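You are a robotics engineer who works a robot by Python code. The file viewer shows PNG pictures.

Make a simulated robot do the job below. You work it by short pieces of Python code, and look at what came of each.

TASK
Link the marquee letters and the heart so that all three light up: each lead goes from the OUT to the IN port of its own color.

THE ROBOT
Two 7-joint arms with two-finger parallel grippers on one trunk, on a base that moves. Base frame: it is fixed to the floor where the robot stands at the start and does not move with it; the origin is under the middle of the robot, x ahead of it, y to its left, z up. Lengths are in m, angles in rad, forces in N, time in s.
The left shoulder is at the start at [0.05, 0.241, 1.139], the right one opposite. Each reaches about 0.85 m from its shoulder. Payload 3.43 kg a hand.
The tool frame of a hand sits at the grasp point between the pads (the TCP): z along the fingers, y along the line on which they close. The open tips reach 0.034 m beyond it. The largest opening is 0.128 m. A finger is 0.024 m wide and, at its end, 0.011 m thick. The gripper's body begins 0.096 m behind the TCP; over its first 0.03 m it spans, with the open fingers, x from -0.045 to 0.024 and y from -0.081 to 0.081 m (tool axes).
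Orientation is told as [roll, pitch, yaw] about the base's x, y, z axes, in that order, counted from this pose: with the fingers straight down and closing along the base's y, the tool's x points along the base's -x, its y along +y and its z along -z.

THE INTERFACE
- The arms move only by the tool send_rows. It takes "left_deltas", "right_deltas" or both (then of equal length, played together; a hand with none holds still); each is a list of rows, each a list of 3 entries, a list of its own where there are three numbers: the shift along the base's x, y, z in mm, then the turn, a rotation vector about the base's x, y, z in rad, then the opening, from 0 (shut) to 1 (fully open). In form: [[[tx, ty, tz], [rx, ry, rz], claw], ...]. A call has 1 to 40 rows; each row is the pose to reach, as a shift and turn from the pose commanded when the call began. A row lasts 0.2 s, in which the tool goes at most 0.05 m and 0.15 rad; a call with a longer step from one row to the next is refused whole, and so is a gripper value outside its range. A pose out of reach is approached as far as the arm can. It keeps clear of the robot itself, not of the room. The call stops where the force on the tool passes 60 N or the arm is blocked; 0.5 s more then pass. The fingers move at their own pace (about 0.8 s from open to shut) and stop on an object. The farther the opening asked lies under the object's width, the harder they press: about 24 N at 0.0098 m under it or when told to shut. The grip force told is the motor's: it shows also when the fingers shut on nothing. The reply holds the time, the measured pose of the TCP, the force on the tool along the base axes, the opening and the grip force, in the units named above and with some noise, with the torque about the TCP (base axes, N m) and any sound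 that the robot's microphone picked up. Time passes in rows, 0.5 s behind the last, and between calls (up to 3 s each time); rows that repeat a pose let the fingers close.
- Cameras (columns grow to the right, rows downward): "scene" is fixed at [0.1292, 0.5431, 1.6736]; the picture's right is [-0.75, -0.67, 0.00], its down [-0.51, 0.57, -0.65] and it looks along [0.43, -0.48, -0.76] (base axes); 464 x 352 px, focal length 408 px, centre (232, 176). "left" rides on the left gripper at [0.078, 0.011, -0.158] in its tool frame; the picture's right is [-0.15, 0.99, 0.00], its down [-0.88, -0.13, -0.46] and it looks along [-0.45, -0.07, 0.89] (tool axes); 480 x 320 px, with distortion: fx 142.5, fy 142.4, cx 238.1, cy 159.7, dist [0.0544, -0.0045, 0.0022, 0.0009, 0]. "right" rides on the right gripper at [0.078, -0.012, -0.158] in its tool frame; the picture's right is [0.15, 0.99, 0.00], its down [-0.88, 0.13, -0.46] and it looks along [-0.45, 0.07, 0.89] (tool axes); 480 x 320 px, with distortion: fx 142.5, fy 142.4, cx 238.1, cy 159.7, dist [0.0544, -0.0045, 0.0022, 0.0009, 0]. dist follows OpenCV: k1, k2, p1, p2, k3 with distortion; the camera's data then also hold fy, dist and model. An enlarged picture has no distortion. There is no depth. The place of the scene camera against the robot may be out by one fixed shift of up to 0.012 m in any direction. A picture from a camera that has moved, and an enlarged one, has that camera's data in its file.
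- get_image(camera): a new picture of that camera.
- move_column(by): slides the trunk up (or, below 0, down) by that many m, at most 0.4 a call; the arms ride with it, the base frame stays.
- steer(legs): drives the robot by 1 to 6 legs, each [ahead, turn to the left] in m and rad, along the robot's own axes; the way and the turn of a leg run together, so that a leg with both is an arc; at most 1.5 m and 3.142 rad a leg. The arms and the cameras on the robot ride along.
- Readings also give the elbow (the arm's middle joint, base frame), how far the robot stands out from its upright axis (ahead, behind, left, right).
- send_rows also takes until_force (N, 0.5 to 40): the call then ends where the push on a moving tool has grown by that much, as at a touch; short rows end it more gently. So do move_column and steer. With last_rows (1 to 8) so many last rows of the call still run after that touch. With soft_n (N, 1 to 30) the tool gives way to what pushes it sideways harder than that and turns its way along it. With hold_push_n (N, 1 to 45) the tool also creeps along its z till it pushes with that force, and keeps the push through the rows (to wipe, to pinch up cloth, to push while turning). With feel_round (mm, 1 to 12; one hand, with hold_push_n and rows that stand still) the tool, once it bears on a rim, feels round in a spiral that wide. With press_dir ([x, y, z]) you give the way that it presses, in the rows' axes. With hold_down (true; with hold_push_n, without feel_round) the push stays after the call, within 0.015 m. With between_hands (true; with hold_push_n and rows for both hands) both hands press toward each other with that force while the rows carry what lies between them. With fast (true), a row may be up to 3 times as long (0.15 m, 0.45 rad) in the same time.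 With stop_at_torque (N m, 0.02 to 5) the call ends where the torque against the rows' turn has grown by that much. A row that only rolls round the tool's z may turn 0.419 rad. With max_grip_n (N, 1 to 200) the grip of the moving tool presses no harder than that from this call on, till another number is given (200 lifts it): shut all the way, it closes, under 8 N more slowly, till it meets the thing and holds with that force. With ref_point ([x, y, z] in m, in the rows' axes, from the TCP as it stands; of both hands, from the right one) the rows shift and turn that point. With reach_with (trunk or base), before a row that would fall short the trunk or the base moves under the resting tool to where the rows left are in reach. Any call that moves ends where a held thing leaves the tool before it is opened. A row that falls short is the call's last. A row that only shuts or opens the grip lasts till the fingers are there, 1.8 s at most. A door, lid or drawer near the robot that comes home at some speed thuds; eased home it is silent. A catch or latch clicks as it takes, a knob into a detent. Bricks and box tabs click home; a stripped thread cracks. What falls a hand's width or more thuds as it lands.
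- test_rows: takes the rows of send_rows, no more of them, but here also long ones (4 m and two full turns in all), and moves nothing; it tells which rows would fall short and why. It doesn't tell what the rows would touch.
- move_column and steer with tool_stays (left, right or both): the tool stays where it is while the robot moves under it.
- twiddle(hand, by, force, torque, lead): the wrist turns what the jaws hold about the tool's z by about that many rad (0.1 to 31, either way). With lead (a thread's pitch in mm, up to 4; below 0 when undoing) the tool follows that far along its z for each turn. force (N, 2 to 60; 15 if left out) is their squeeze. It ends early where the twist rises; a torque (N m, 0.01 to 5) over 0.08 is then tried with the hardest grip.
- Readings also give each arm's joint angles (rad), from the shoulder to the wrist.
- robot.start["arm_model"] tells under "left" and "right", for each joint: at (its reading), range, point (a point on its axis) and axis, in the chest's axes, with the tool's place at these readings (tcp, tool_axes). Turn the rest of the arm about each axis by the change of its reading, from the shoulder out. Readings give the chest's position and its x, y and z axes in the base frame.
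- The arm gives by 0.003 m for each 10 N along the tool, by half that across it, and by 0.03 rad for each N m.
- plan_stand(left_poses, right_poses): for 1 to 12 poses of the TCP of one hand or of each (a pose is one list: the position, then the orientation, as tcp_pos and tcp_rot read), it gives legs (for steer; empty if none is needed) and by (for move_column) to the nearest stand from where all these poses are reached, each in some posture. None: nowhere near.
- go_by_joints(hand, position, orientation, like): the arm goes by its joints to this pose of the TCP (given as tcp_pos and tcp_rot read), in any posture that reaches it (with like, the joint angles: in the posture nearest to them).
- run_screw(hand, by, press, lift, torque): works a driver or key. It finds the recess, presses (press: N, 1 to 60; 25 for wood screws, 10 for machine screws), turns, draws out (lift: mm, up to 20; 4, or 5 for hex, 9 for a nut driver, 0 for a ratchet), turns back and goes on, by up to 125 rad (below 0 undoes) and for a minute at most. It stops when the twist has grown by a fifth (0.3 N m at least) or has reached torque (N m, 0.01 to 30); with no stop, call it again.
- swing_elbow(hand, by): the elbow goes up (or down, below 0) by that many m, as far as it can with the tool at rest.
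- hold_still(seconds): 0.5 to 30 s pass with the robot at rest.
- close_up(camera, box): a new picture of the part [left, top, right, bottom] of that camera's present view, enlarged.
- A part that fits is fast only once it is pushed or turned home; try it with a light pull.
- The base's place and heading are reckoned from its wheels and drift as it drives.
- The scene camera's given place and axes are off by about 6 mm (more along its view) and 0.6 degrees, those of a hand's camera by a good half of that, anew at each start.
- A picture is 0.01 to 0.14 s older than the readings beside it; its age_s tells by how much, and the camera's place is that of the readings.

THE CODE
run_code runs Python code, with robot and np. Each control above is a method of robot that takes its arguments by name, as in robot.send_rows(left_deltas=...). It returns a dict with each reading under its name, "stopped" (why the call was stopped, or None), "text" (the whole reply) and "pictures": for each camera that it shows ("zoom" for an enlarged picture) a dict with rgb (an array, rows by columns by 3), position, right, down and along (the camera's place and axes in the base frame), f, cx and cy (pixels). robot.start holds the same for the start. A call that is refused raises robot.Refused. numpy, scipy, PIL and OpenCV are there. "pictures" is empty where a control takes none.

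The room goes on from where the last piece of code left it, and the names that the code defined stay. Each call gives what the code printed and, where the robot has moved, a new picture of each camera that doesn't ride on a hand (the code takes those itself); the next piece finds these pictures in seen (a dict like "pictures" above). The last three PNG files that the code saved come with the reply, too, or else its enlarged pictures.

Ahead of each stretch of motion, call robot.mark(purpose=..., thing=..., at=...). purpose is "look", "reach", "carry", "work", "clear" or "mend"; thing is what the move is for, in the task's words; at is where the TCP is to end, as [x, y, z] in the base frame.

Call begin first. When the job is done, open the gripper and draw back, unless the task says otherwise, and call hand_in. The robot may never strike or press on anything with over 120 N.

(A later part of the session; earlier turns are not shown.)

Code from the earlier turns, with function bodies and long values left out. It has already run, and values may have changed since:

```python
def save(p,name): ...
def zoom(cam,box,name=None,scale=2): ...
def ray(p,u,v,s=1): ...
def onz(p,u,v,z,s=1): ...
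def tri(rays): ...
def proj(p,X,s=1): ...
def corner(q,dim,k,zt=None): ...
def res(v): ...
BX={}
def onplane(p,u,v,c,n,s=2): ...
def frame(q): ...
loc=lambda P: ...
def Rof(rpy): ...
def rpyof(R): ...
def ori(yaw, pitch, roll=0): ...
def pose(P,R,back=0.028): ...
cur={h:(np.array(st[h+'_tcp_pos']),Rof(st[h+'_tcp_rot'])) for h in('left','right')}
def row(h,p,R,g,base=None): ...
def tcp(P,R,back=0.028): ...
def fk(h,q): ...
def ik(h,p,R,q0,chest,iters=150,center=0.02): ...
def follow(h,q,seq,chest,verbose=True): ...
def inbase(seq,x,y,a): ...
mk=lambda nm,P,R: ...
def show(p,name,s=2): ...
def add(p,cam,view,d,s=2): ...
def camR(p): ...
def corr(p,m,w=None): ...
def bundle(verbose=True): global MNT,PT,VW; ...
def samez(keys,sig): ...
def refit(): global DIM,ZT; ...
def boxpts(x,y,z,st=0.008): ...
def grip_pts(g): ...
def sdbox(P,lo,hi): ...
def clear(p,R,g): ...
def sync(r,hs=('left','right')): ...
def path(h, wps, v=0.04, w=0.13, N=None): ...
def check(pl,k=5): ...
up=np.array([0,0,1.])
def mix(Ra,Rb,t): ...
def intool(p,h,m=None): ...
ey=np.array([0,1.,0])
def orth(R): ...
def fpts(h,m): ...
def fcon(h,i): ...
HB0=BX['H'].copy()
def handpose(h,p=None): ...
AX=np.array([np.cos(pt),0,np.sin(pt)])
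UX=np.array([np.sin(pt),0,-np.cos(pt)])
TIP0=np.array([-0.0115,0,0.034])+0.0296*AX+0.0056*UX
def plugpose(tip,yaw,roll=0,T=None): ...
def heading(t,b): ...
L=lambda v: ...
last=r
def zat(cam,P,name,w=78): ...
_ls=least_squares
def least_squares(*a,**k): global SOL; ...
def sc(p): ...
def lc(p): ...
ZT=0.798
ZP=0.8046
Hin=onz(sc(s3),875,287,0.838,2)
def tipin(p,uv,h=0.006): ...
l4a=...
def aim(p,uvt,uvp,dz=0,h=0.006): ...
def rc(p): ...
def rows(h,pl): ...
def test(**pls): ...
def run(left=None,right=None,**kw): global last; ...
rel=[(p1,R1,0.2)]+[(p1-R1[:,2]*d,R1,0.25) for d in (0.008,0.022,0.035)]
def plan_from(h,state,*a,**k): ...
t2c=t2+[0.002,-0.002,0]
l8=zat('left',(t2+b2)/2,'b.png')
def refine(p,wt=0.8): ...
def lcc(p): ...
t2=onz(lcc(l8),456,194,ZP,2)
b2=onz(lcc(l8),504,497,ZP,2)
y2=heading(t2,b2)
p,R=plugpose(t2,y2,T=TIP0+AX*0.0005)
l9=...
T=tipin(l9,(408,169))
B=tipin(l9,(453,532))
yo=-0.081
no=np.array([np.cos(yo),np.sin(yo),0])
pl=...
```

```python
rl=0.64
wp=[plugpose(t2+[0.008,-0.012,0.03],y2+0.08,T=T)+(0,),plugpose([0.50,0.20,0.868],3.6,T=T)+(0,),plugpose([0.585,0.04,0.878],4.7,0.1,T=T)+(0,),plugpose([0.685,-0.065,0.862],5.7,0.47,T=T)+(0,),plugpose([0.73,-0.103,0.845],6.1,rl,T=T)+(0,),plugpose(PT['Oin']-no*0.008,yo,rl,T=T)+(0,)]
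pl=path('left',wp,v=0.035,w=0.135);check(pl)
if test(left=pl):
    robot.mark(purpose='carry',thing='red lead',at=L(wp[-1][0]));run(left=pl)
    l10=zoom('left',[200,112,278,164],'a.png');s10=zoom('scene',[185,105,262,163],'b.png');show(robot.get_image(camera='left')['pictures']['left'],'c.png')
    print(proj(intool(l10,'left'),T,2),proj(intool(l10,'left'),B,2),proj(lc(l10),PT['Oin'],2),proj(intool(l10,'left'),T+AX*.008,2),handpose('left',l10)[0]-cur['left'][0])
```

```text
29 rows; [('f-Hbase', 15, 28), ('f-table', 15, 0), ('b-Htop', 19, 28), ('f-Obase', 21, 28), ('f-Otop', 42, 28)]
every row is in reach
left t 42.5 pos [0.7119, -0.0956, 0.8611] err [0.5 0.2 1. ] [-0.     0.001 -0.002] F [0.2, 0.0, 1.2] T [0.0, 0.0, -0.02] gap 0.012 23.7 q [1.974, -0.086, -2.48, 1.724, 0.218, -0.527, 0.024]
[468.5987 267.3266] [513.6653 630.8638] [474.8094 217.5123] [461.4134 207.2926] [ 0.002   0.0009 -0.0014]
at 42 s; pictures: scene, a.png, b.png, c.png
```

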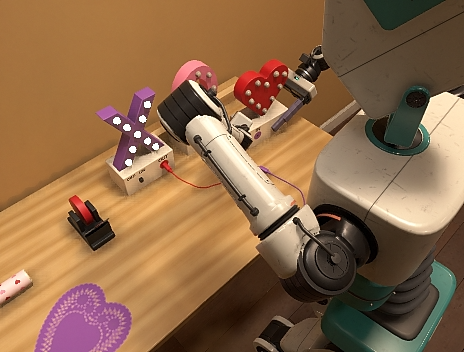

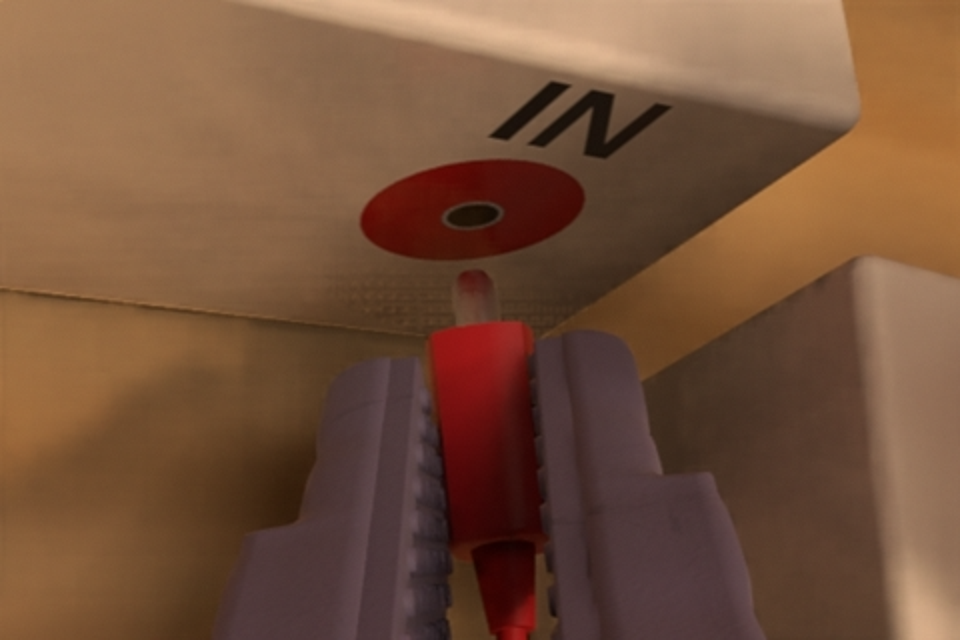

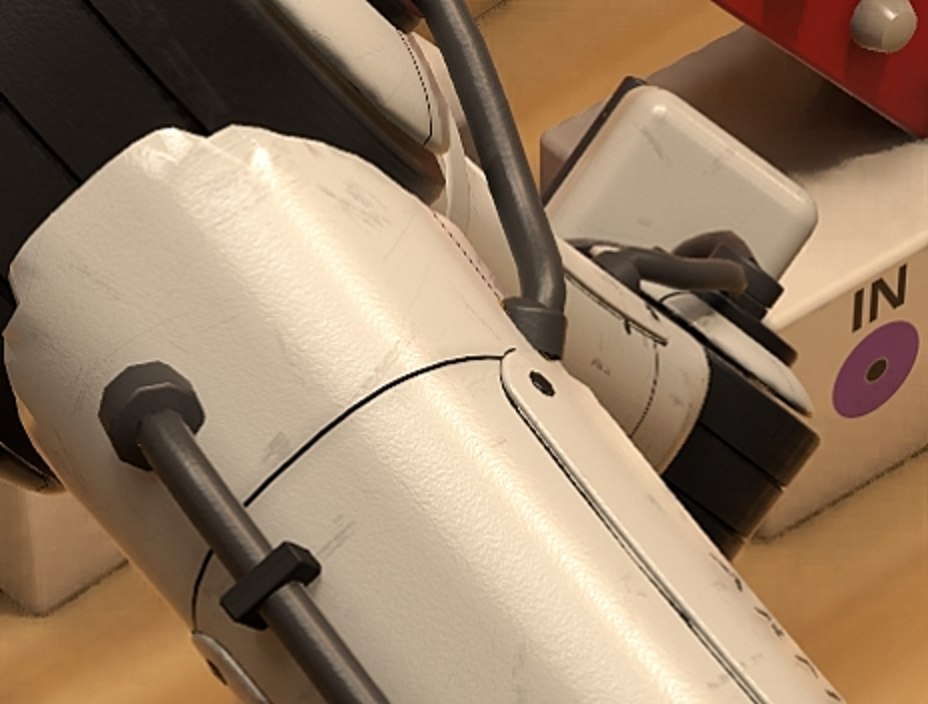

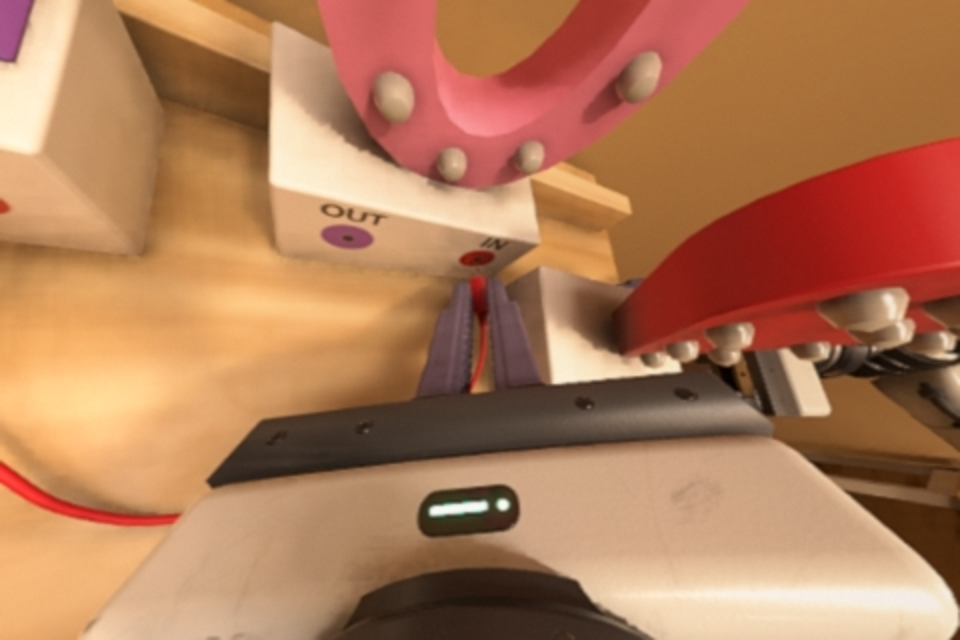

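```python
from scipy.ndimage import map_coordinates, gaussian_filter
def ringedge(p,uv,a=56,b=25,tilt=-0.13):
    im=p['rgb'].astype(float);ch=gaussian_filter(im[...,1],0.6);c0=(np.array(uv)+.5)/2-.5;E=[]
    Rm=np.array([[np.cos(tilt),-np.sin(tilt)],[np.sin(tilt),np.cos(tilt)]])
    for th in np.linspace(0,2*np.pi,120,endpoint=False):
        d=Rm@np.array([a*np.cos(th),b*np.sin(th)]);s=np.linspace(0.72,1.25,110);P=c0+s[:,None]*d
        v=map_coordinates(ch,[P[:,1],P[:,0]],order=1);g=np.convolve(np.gradient(v),np.hanning(9),'same');i=np.argmax(g[5:-5])+5
        w=g[i-4:i+5]**2;E.append((P[i-4:i+5]*w[:,None]).sum(0)/w.sum())
    return np.array(E)
def ringfit(p,uv,rad=0.014):
    E=ringedge(p,uv);q=intool(p,'left');C=np.array([-0.0115,0,0.034]);Dd=np.array([ray(q,*e)[1] for e in E]);o=q['position']
    def f(v):
        cc=C+v[0]*AX+v[1]*ey+v[2]*UX;P=o+Dd*(((cc-o)@AX)/(Dd@AX))[:,None];r=P-cc;r=cc+r/np.linalg.norm(r,axis=1)[:,None]*rad
        pr=np.array([proj(q,x) for x in r]);tn=np.roll(pr,-1,0)-np.roll(pr,1,0);tn/=np.linalg.norm(tn,axis=1)[:,None]
        d=pr-E;return d[:,0]*tn[:,1]-d[:,1]*tn[:,0]
    s=_ls(f,[0.038,0,0.006],x_scale=.001,loss='soft_l1',f_scale=.3);return s.x*1000,np.median(np.abs(s.fun))
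print('X',ringfit(l4a,(466,212)),'O',ringfit(l10,(472,210)))
print(aim(l10,(473,269),(472,215)))
l10b=zat('left',PT['Oout'],'a.png');print(proj(lc(l10b),PT['Oout'],2))
```

```text
X (array([38.4023,  0.2713,  5.4248]), np.float64(0.21470783240591668)) O (array([39.4046,  1.0099,  3.5652]), np.float64(0.1486894596818843))
(array([0.016 , 0.0004, 0.0492]), np.float64(0.007079060361357906), np.float64(0.0006720933654692039))
[480.2398 321.3809]
at 42 s; pictures: a.png
```

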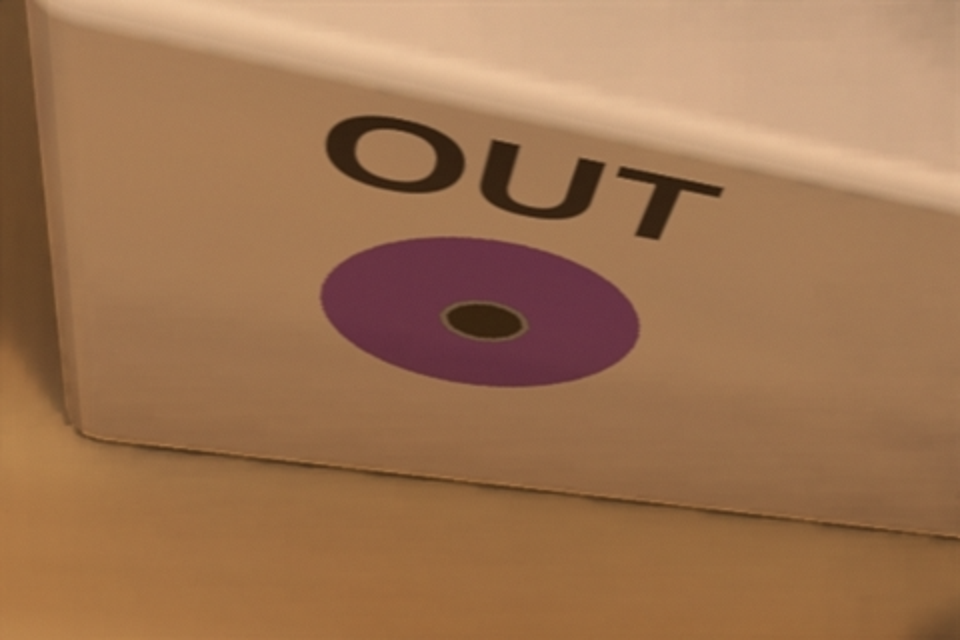

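```python
p0,R=cur['left'];C=np.array([-0.0115,0,0.034])
for sep in (0.0895,0.09):
    dl=R.T@np.array([-np.sin(yo),np.cos(yo),0])*sep
    o1,d1=ray(intool(l10,'left'),472,215,2);o2,d2=ray(intool(l10b,'left'),485,320,2)
    X_,e=tri([(o1,d1),(o2-dl,d2)]);print(sep,np.array([(X_-C)@AX,X_[1],(X_-C)@UX])*1000,e)
for P_,R_ in (cur['left'],handpose('left',l10),(np.array(last['left_tcp_pos']),Rof(last['left_tcp_rot']))):
    X_=R_.T@(PT['Oin']-P_);print(np.array([(X_-C)@AX,X_[1],(X_-C)@UX])*1000)
```

```text
0.0895 [38.2902  0.9757  4.9843] [0.00011413472494673005, 0.00011413472494672078]
0.09 [38.8173  0.9271  3.86  ] [0.00011477234910843737, 0.00011477234910843406]
[39.1544 -0.1316  6.    ]
[37.262   1.3824  6.6149]
[38.7655 -0.5589  5.1634]
at 42 s; pictures: none, as the robot has not moved
```

```python
a=R@AX;off=R@(UX*-0.0013+ey*0.0006)
pl=[(p0+a*d+off*min(1,(i+1)/2),R,0.) for i,d in enumerate([0.002,0.005,0.008,0.011,0.015,0.019,0.022,0.025,0.027,0.029,0.030])]
robot.mark(purpose='work',thing='red lead into the red IN port of the O',at=L(p0+a*0.017+off))
r=run(left=pl,until_force=23);print((np.array(r['left_tcp_pos'])-p0)@a,r['right_ft_force'])
l11=zoom('left',[200,112,278,164],'a.png');show(robot.get_image(camera='left')['pictures']['left'],'c.png')
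```

```text
left t 44.9 pos [0.7302, -0.101, 0.8582] err [-11.   -1.5  -1.3] [ 0.001  0.024 -0.018] F [-17.0, 4.2, 1.5] T [0.1, 0.33, -0.22] gap 0.012 23.5 q [1.84, 0.035, -2.323, 1.625, 0.421, -0.476, -0.387]
{'heard': 'snap'}
0.01911196406382119 [-0.9, -1.6, 0.3]
at 45 s; pictures: scene, a.png, c.png
```

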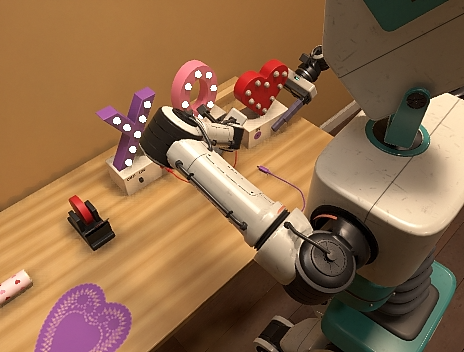

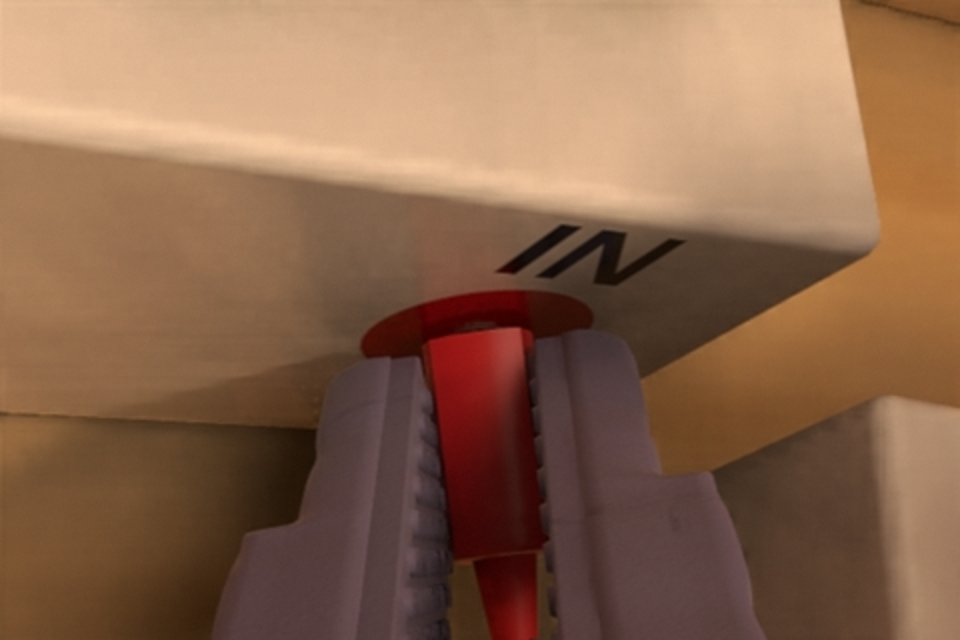

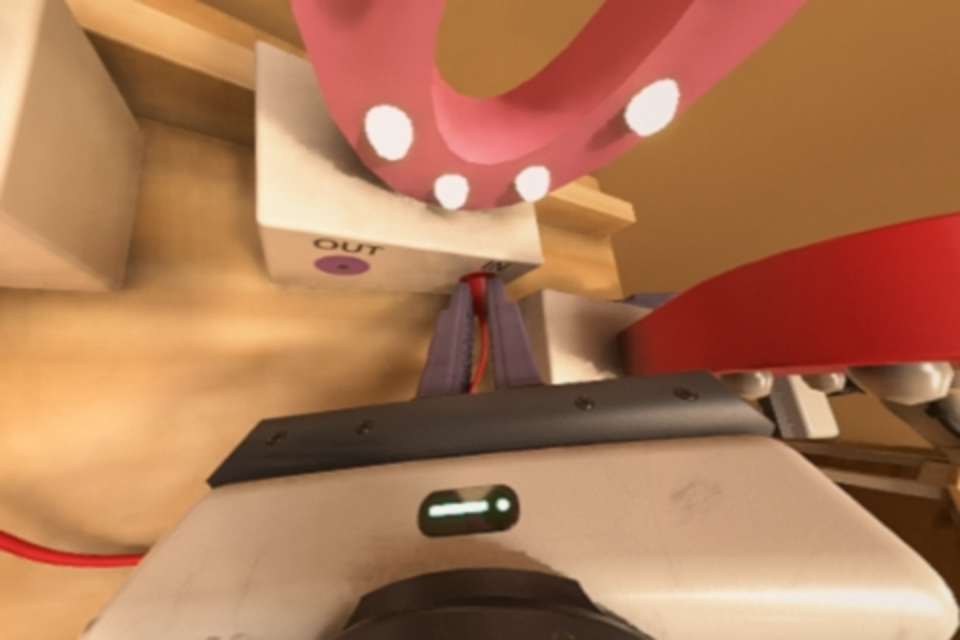

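```python
off2=R@(UX*-0.0002+ey*0.0006)
pl=[(p0+a*d+off2,R,0.) for d in (0.026,0.021,0.017,0.015)]
r=run(left=pl);print((np.array(r['left_tcp_pos'])-p0)@a)
l12=zoom('left',[200,112,278,164],'a.png')
```

```text
left t 45.8 pos [0.7293, -0.0989, 0.8598] err [ 3.  -1.3 -0.5] [-0.001  0.003 -0.007] F [3.9, -2.7, -3.3] T [-0.02, 0.1, -0.1] gap 0.012 24.0 q [1.831, 0.047, -2.309, 1.653, 0.394, -0.529, -0.379]
0.01804500084326294
at 46 s; pictures: scene, a.png
```

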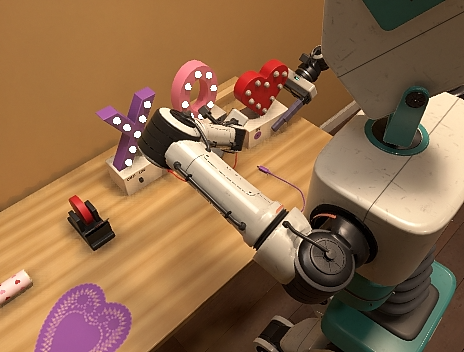

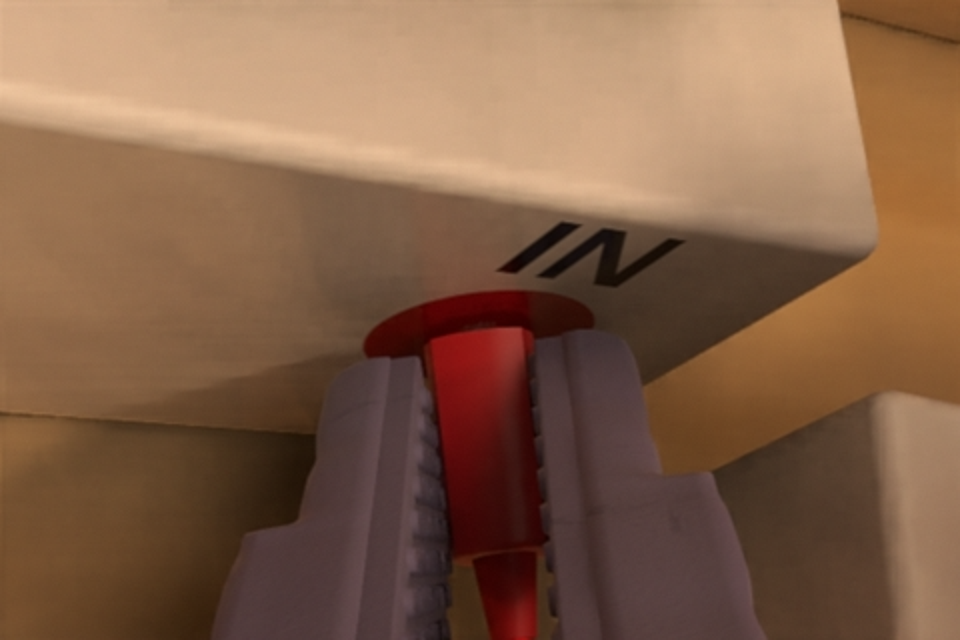

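```python
p1,R1=cur['left']
rel=[(p1,R1,0.16)]+[(p1-R1[:,2]*d,R1,0.16) for d in (0.008,0.022,0.035)]
check(rel)
robot.mark(purpose='clear',thing='red lead',at=L(rel[-1][0]))
run(left=rel)
l13=zoom('left',[200,105,278,157],'a.png')
r6=robot.get_image(camera='right')['pictures']['right'];r6a=zoom('right',[130,55,235,125],'b.png')
print([proj(rc(r6a),PT[k],2) for k in('PRt','PRb','PLt','PLb')])
```

```text
4 rows; [('f-Obase', 6, 0), ('f-Hbase', 8, 0), ('b-Htop', 12, 0), ('f-table', 23, 0), ('f-Otop', 26, 0)]
left t 48.1 pos [0.7042, -0.0789, 0.8812] err [-1.   1.  -0.6] [-0.001  0.    -0.002] F [-0.9, 0.2, 0.5] T [0.0, 0.04, 0.0] gap 0.0209 0.0 q [1.901, 0.126, -2.297, 1.819, 0.386, -0.595, -0.367]
[array([491.1011, 443.5349]), array([263.963 , 443.8727]), array([493.3373, 189.9479]), array([306.1007, 182.94  ])]
at 48 s; pictures: scene, a.png, b.png
```

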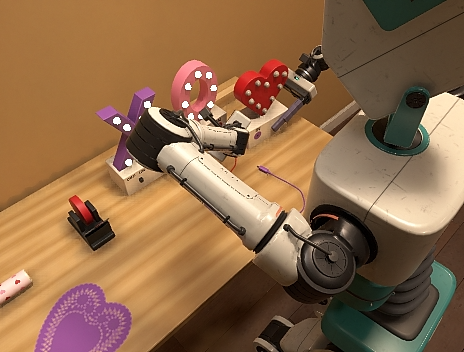

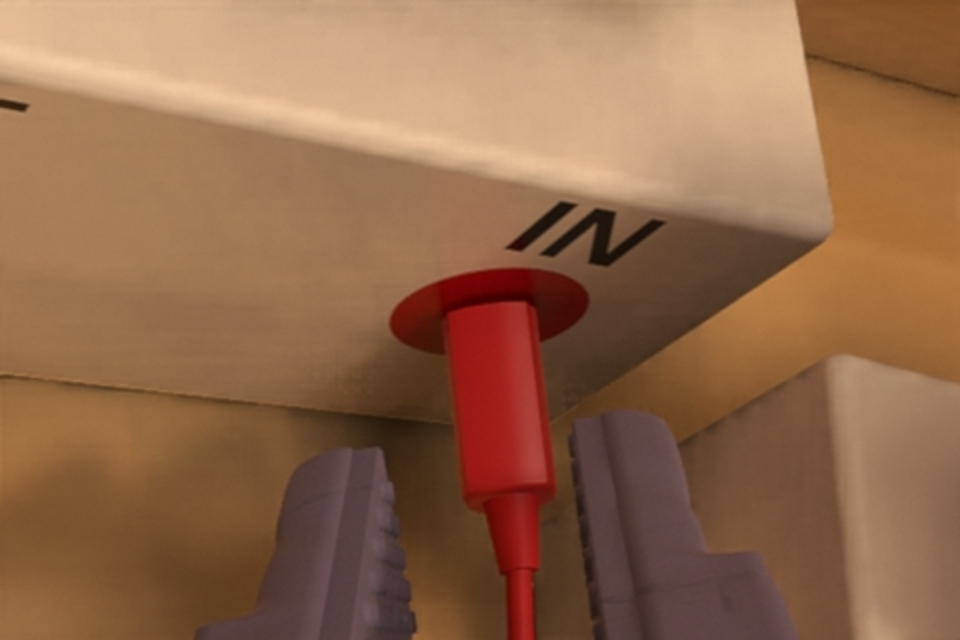

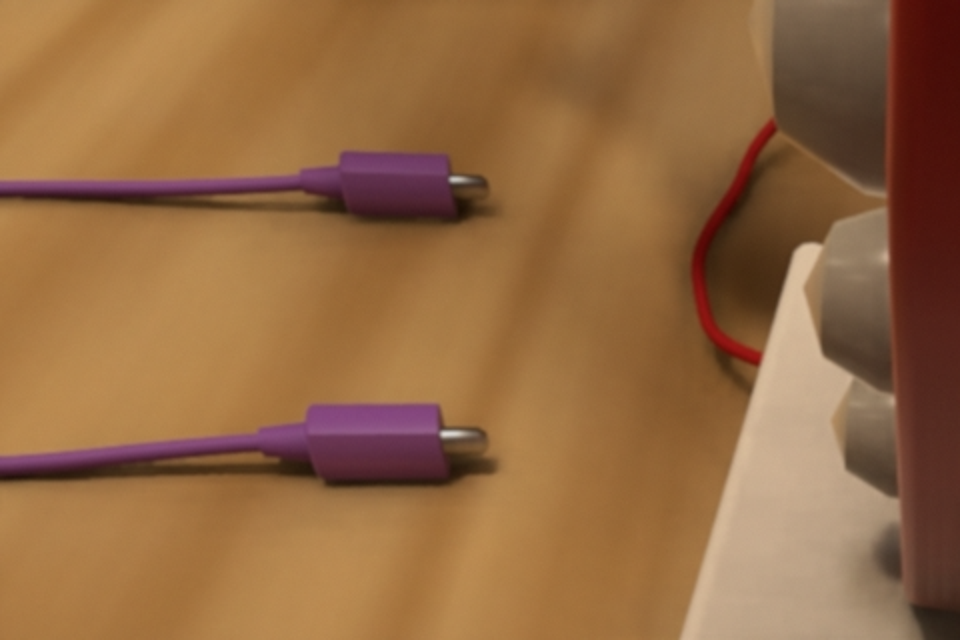

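```python
refine(l13,0.4)
yp=heading(PT['PRt'],PT['PRb']);p,R=plugpose(PT['PRt'],yp,T=TIP0-AX*0.0005)
wp=[plugpose([0.70,-0.075,0.875],-0.05,0.52)+(.25,),plugpose([0.62,-0.086,0.858],0.06,0.12)+(.3,),(p+up*0.018,R,.3),(p+up*0.005,R,.28)]
pl=path('left',wp,v=0.025,w=0.12)+[(p,R,.27),(p,R,0.)]
check(pl,7)
yh=BX['H'][2];nh=np.array([np.cos(yh),np.sin(yh),0])
nxt=[plugpose(Hin-nh*0.008,yh)+(0.1,),plugpose(Hin+nh*0.02,yh)+(0.1,),plugpose(Hin+nh*0.009,yh)+(0.25,)]
print(Hin);check(nxt[::2])
if test(left=pl+nxt):
    robot.mark(purpose='reach',thing='purple lead',at=L(p));run(left=pl)
    l14=zoom('left',[205,120,283,172],'a.png');l14b=zat('left',Hin,'b.png');print(proj(lc(l14b),Hin,2))
```

```text
12 rows; [('f-table', 1, 10), ('f-Hbase', 26, 0), ('f-Obase', 37, 0), ('b-Htop', 44, 0), ('f-Htop', 49, 0), ('f-Otop', 53, 0), ('b-table', 77, 0)]
[ 0.6502 -0.1631  0.838 ]
2 rows; [('f-Hbase', 3, 1), ('f-Htop', 29, 1), ('f-table', 34, 0), ('b-Htop', 67, 1), ('f-Obase', 108, 1)]
every row is in reach
left t 52.1 pos [0.5493, -0.0957, 0.8342] err [-0.7  0.6  1.8] [-0.002 -0.003  0.002] F [0.3, 0.9, -0.4] T [-0.03, -0.05, 0.01] gap 0.0119 24.4 q [1.496, -0.255, -1.92, 1.798, 0.855, -1.691, -0.908]
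[494.3189 319.6329]
at 52 s; pictures: scene, a.png, b.png
```

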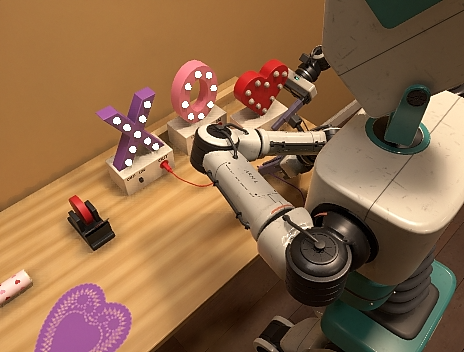

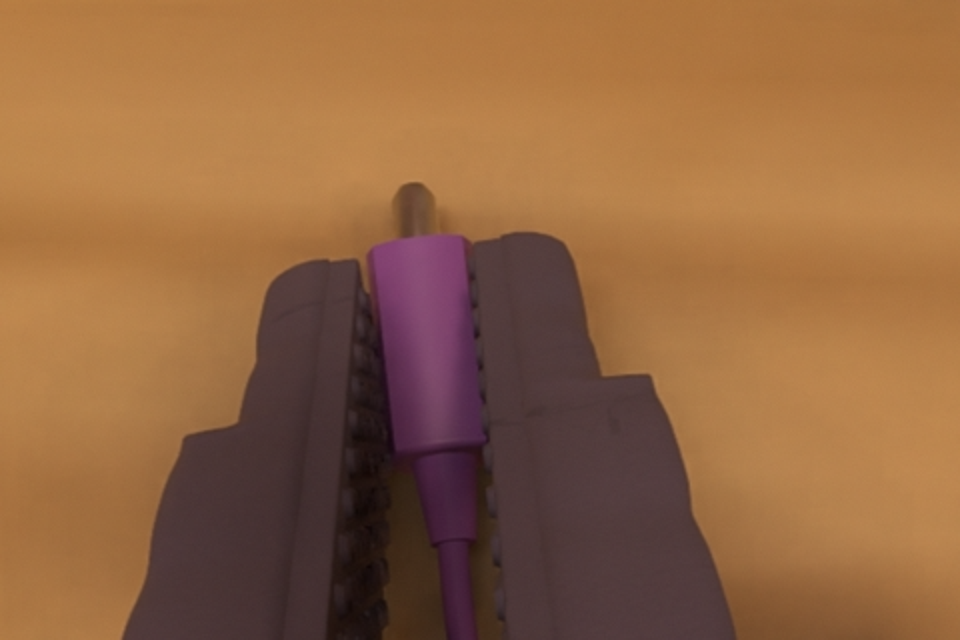

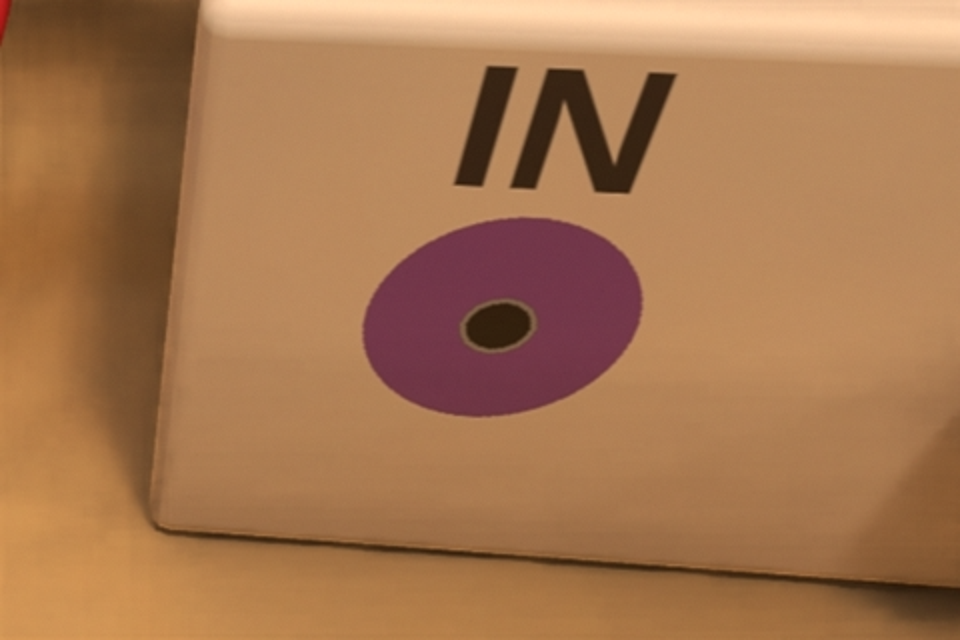

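```python
print(handpose('left',l14)[0]-cur['left'][0])
e1=onz(lc(l14b),165,532,ZT,2);e2=onz(lc(l14b),955,587,ZT,2);print('yaw',heading(e1,e2)-np.pi/2,yh,onz(lc(l14b),499,326,0.838,2))
T=tipin(l14,(412,182),0.0056);print(T,(T-TIP0)@AX)
Hi=(Hin+onz(lcc(l14b),499,326,0.838,2))/2
wp=[plugpose(PT['PRt']+[0.002,-0.004,0.018],yp-0.02,T=T)+(0,),plugpose([0.615,-0.14,0.839],-0.1,T=T)+(0,),plugpose(Hi-nh*0.008,yh,T=T)+(0,)]
pl=path('left',wp,v=0.02,w=0.1);check(pl)
if test(left=pl):
    robot.mark(purpose='carry',thing='purple lead',at=L(wp[-1][0]));run(left=pl)
    l15=zoom('left',[200,112,278,164],'a.png');r7=zat('right',Hi-nh*0.015,'b.png');show(robot.get_image(camera='left')['pictures']['left'],'c.png')
    print(proj(intool(l15,'left'),T,2),proj(lc(l15),Hi,2),proj(intool(l15,'left'),T+AX*.008,2),handpose('left',l15)[0]-cur['left'][0],proj(rc(r7),Hi-nh*.008,2))
```

```text
[-0.0005  0.0009  0.0007]
yaw -0.1653351624781909 -0.174 [ 0.6493 -0.1635  0.838 ]
[0.0147 0.0001 0.0487] -3.7337794212944094e-05
7 rows; [('f-table', 9, 0), ('f-Hbase', 20, 6), ('f-Htop', 43, 6), ('b-Htop', 84, 6), ('b-table', 87, 0)]
every row is in reach
left t 54.1 pos [0.599, -0.1546, 0.8682] err [-0.9  0.1  2.4] [-0.001  0.001  0.004] F [0.6, -0.3, -0.1] T [-0.02, 0.0, 0.02] gap 0.0119 23.9 q [1.576, -0.244, -1.852, 1.644, 0.859, -1.445, -1.278]
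[472.6046 280.3458] [473.5493 218.418 ] [465.3856 220.2029] [-0.0001  0.0009  0.0007] [538.2398 328.6881]
at 54 s; pictures: scene, a.png, b.png, c.png
```

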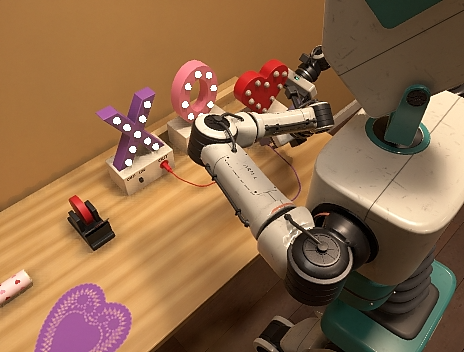

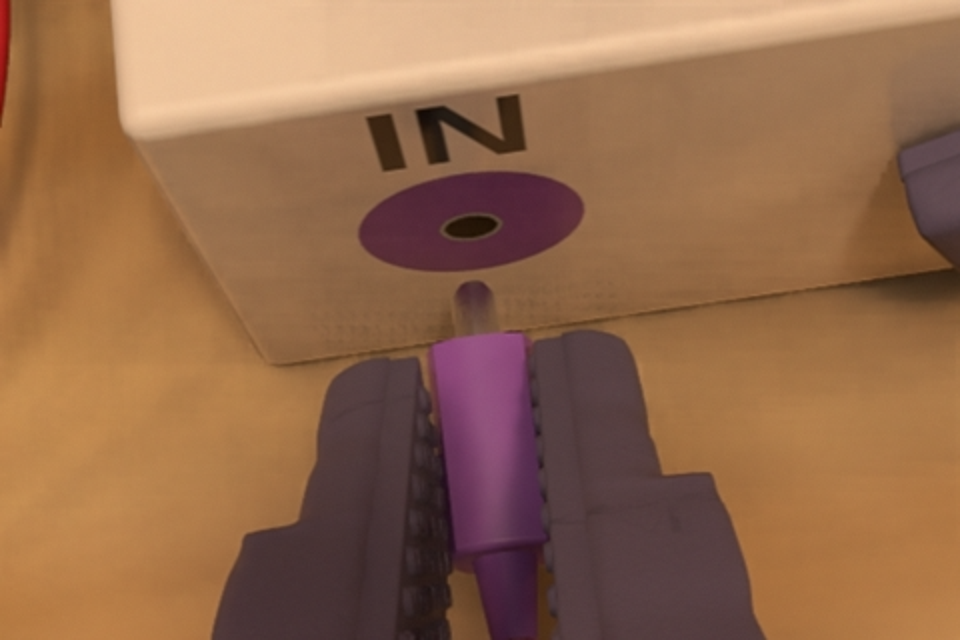

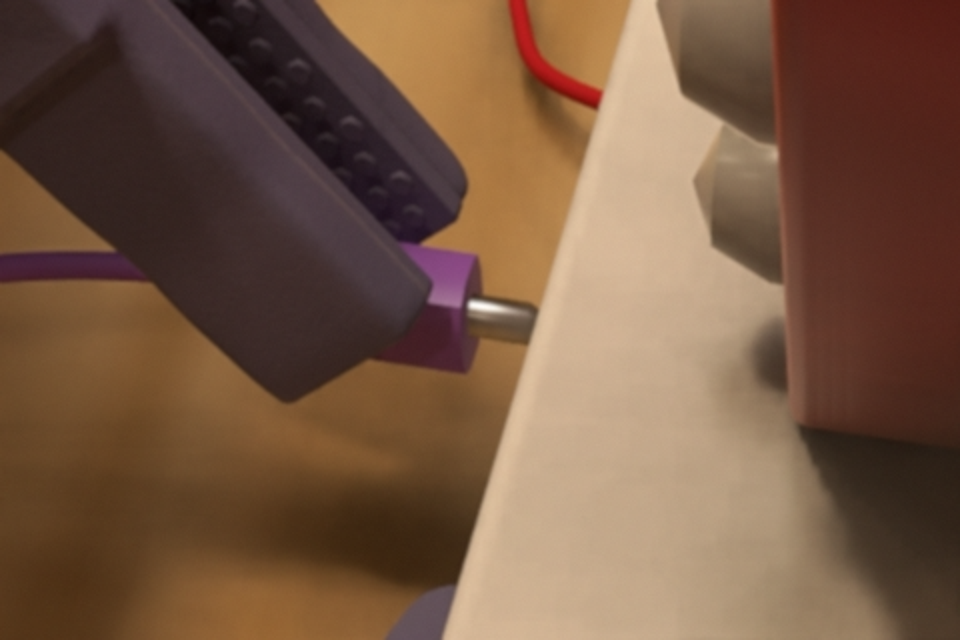

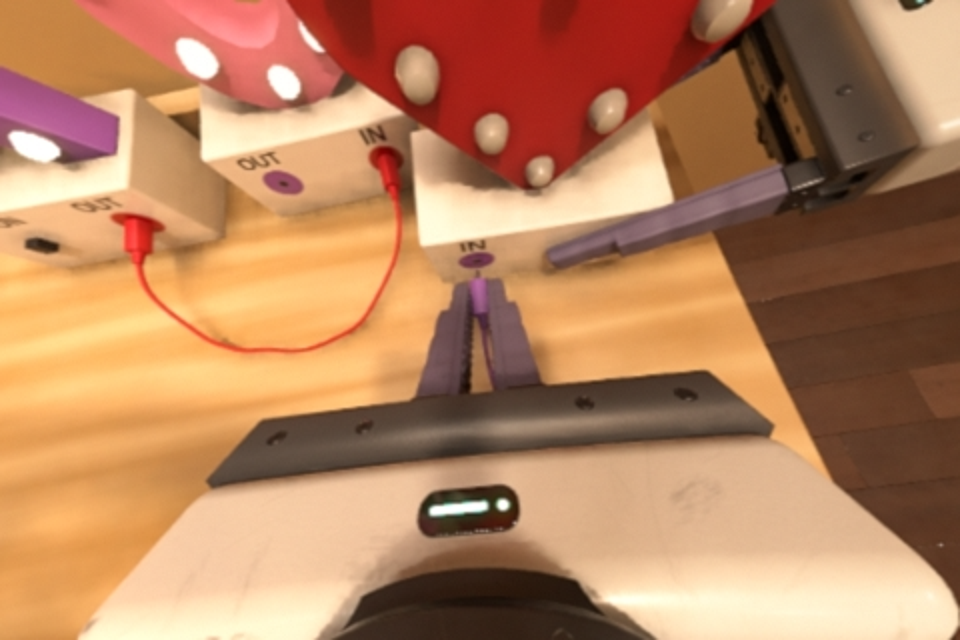

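```python
rf=ringfit(l15,(471,221));Tt,dist,lat=aim(l15,(472,281),(471,227),h=0.005);print(rf,dist,lat)
p0,R=cur['left'];a=R@AX
dz=float(np.clip(0.3*(rf[0][2]-4.4)/1000,-.0005,.0005));off=R@(UX*dz+ey*lat);print(dz)
pl=[(p0+a*d+off*min(1,(i+1)/2),R,0.) for i,d in enumerate([0.002,0.005,0.008,0.011,0.015,0.019,0.022,0.025,0.027,0.029])]
robot.mark(purpose='work',thing='purple lead into the purple IN port of the heart',at=L(p0+a*0.0165+off))
r=run(left=pl,until_force=23);print((np.array(r['left_tcp_pos'])-p0)@a,r['right_ft_force'],r['right_torque'],r['right_tcp_pos'],r['right_finger_gap'])
l16=zoom('left',[200,112,278,164],'a.png');r8=zat('right',Hi-nh*0.015,'b.png')
```

```text
(array([37.4745,  0.7276,  4.4163]), np.float64(0.13391102577370456)) 0.007092034195109358 0.0006722184811399062
4.8799604565949115e-06
left t 56.5 pos [0.6218, -0.1594, 0.8663] err [-6.6  1.   0.5] [0.009 0.018 0.004] F [-15.9, 8.5, 4.4] T [0.23, 0.31, 0.13] gap 0.0119 24.0 q [1.573, -0.248, -1.843, 1.557, 0.888, -1.4, -1.356]
{'heard': 'snap'}
0.02236275079177577 [4.9, -2.9, 0.1] [0.47, 0.47, -0.13] [0.6823, -0.2592, 0.8492] 0.0899
at 57 s; pictures: scene, a.png, b.png
```

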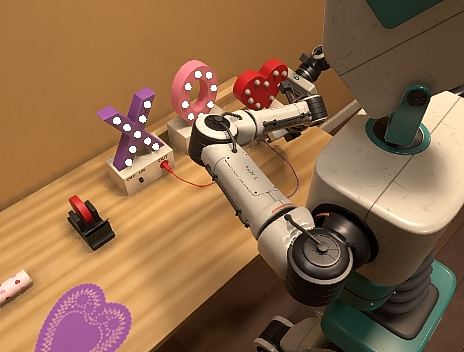

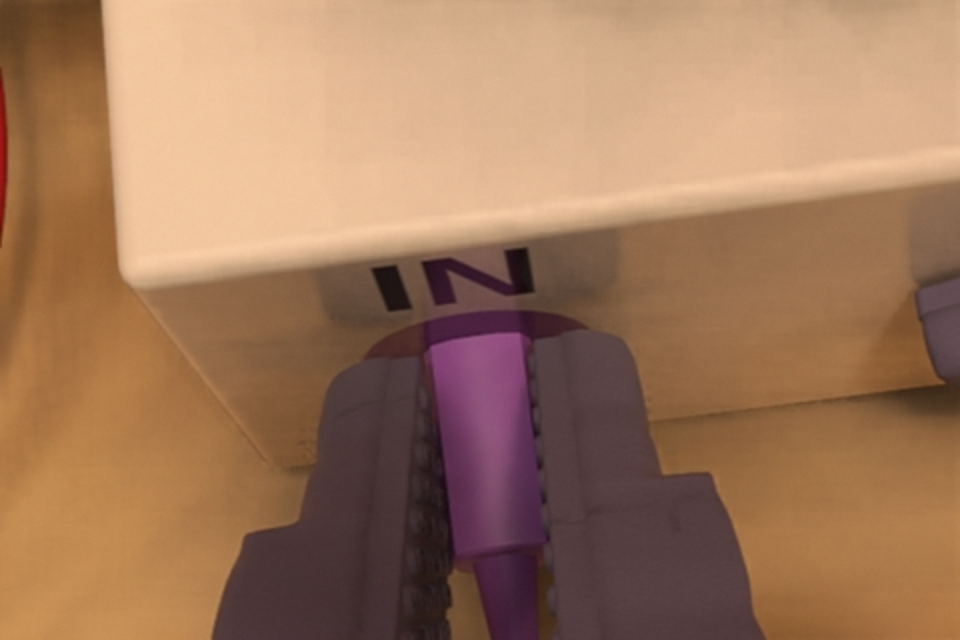

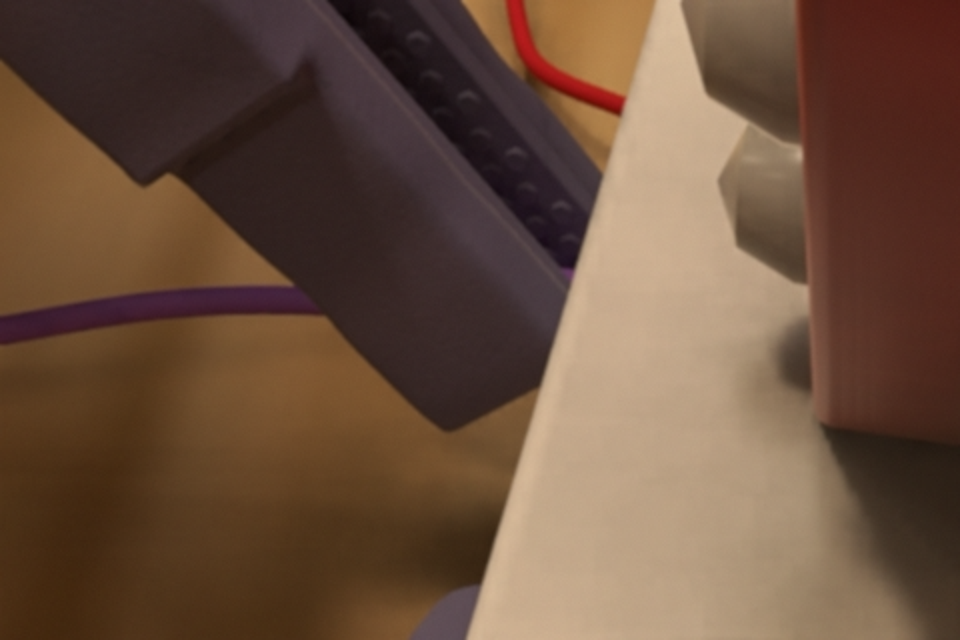

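```python
pl=[(p0+a*d+off,R,0.) for d in (0.026,0.022,0.0195)]
r=run(left=pl);print((np.array(r['left_tcp_pos'])-p0)@a,r['right_ft_force'],r['right_torque'],r['right_tcp_pos'])
l17=zoom('left',[200,112,278,164],'a.png')
r9=robot.get_image(camera='right')['pictures']['right'];show(r9,'b.png');r9a=zoom('right',[130,50,220,110],'c.png')
print([proj(rc(r9a),PT[k],2) for k in('PLt','PLb')])
```

```text
left t 57.3 pos [0.6214, -0.1592, 0.8658] err [ 2.4 -0.5 -0. ] [-0.     0.003  0.005] F [2.0, -0.1, -2.3] T [-0.01, 0.02, -0.01] gap 0.0119 23.8 q [1.571, -0.246, -1.848, 1.576, 0.866, -1.405, -1.333]
0.02193416606508265 [1.5, -3.0, 2.7] [0.24, 0.08, -0.1] [0.6823, -0.2592, 0.8492]
[array([542.6198, 277.0576]), array([321.8977, 270.8124])]
at 57 s; pictures: scene, a.png, b.png, c.png
```

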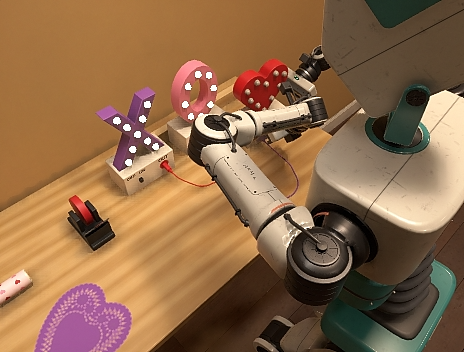

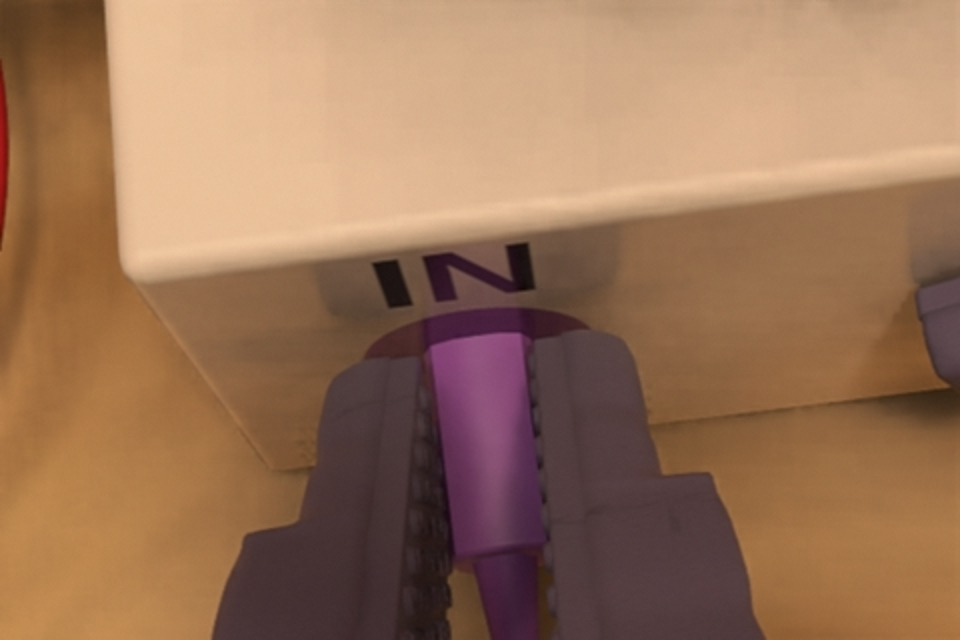

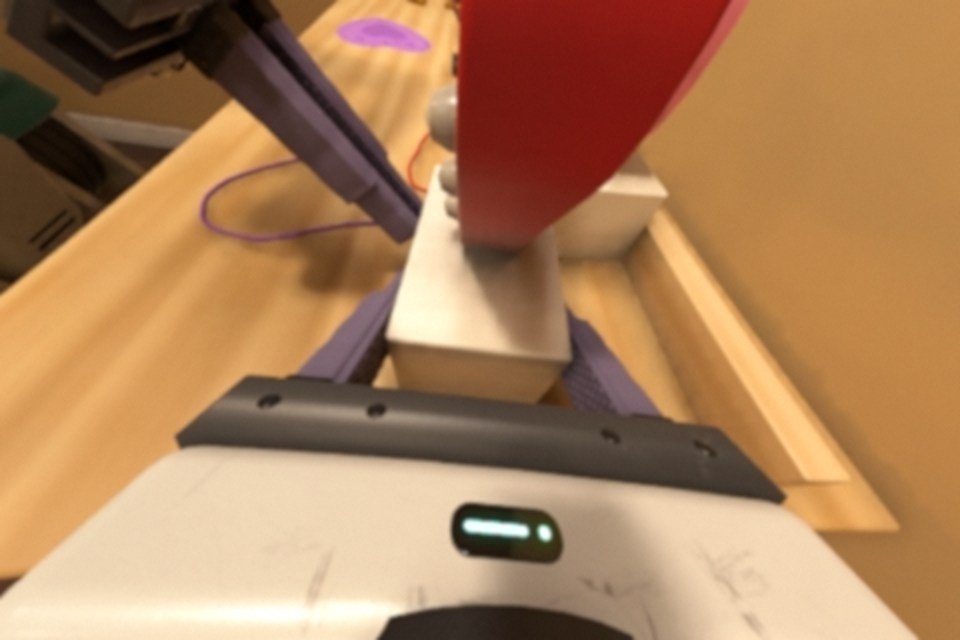

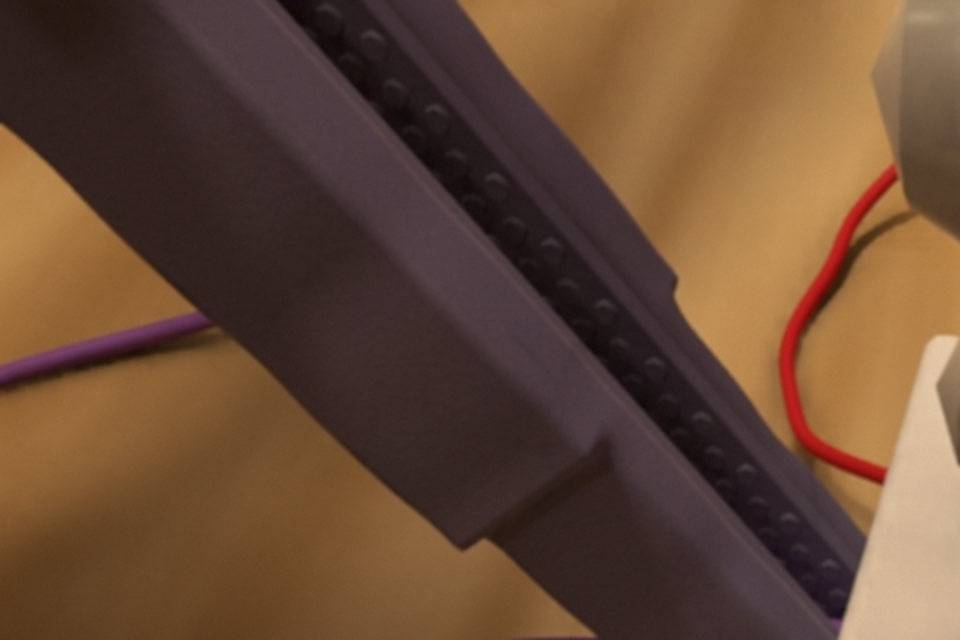

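```python
p1,R1=cur['left'];pR,RR=cur['right']
rel=[(p1,R1,0.2)]+[(p1-R1[:,2]*d,R1,0.25) for d in (0.004,0.013,0.025,0.037,0.046,0.05)]
relR=[(pR,RR,0.88)]+[(pR-RR[:,2]*d,RR,0.95) for d in (0.012,0.037,0.069,0.101,0.126,0.138)]
check(rel);check(relR)
if test(left=rel,right=relR):
    robot.mark(purpose='clear',thing='purple lead and heart',at=L(rel[-1][0]))
    run(left=rel,right=relR)
    l18=robot.get_image(camera='left')['pictures']['left'];show(l18,'a.png')
    r10=zat('right',(PT['PLt']+PT['PLb'])/2,'b.png');l18a=zat('left',Hi,'c.png')
    print([proj(rc(r10),PT[k],2) for k in('PLt','PLb')])
```

```text
7 rows; [('f-Hbase', 0, 0), ('f-Htop', 28, 0), ('f-table', 34, 0), ('b-Htop', 65, 0), ('f-Obase', 106, 0)]
7 rows; [('f-Hbase', 11, 0), ('f-table', 24, 0), ('f-Htop', 31, 0), ('b-Htop', 36, 0), ('b-Hbase', 54, 0)]
every row is in reach
left t 60.3 pos [0.5874, -0.1532, 0.9046] err [ 0.  -0.   0.5] [-0.001  0.003  0.004] F [-0.6, -0.4, 0.1] T [0.0, -0.01, -0.02] gap 0.0318 0.1 q [1.635, -0.234, -1.77, 1.709, 0.923, -1.518, -1.286]
right t 60.3 pos [0.6601, -0.3769, 0.9125] err [ 1.8  1.3 -0.8] [0.009 0.    0.005] F [-0.2, -0.3, 0.4] T [-0.04, 0.01, -0.01] gap 0.1218 0.1 q [1.197, 1.251, -1.438, 1.126, -0.468, 1.417, -1.773]
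[array([579.9176, 328.5687]), array([397.1742, 323.3565])]
at 60 s; pictures: scene, a.png, b.png, c.png
```

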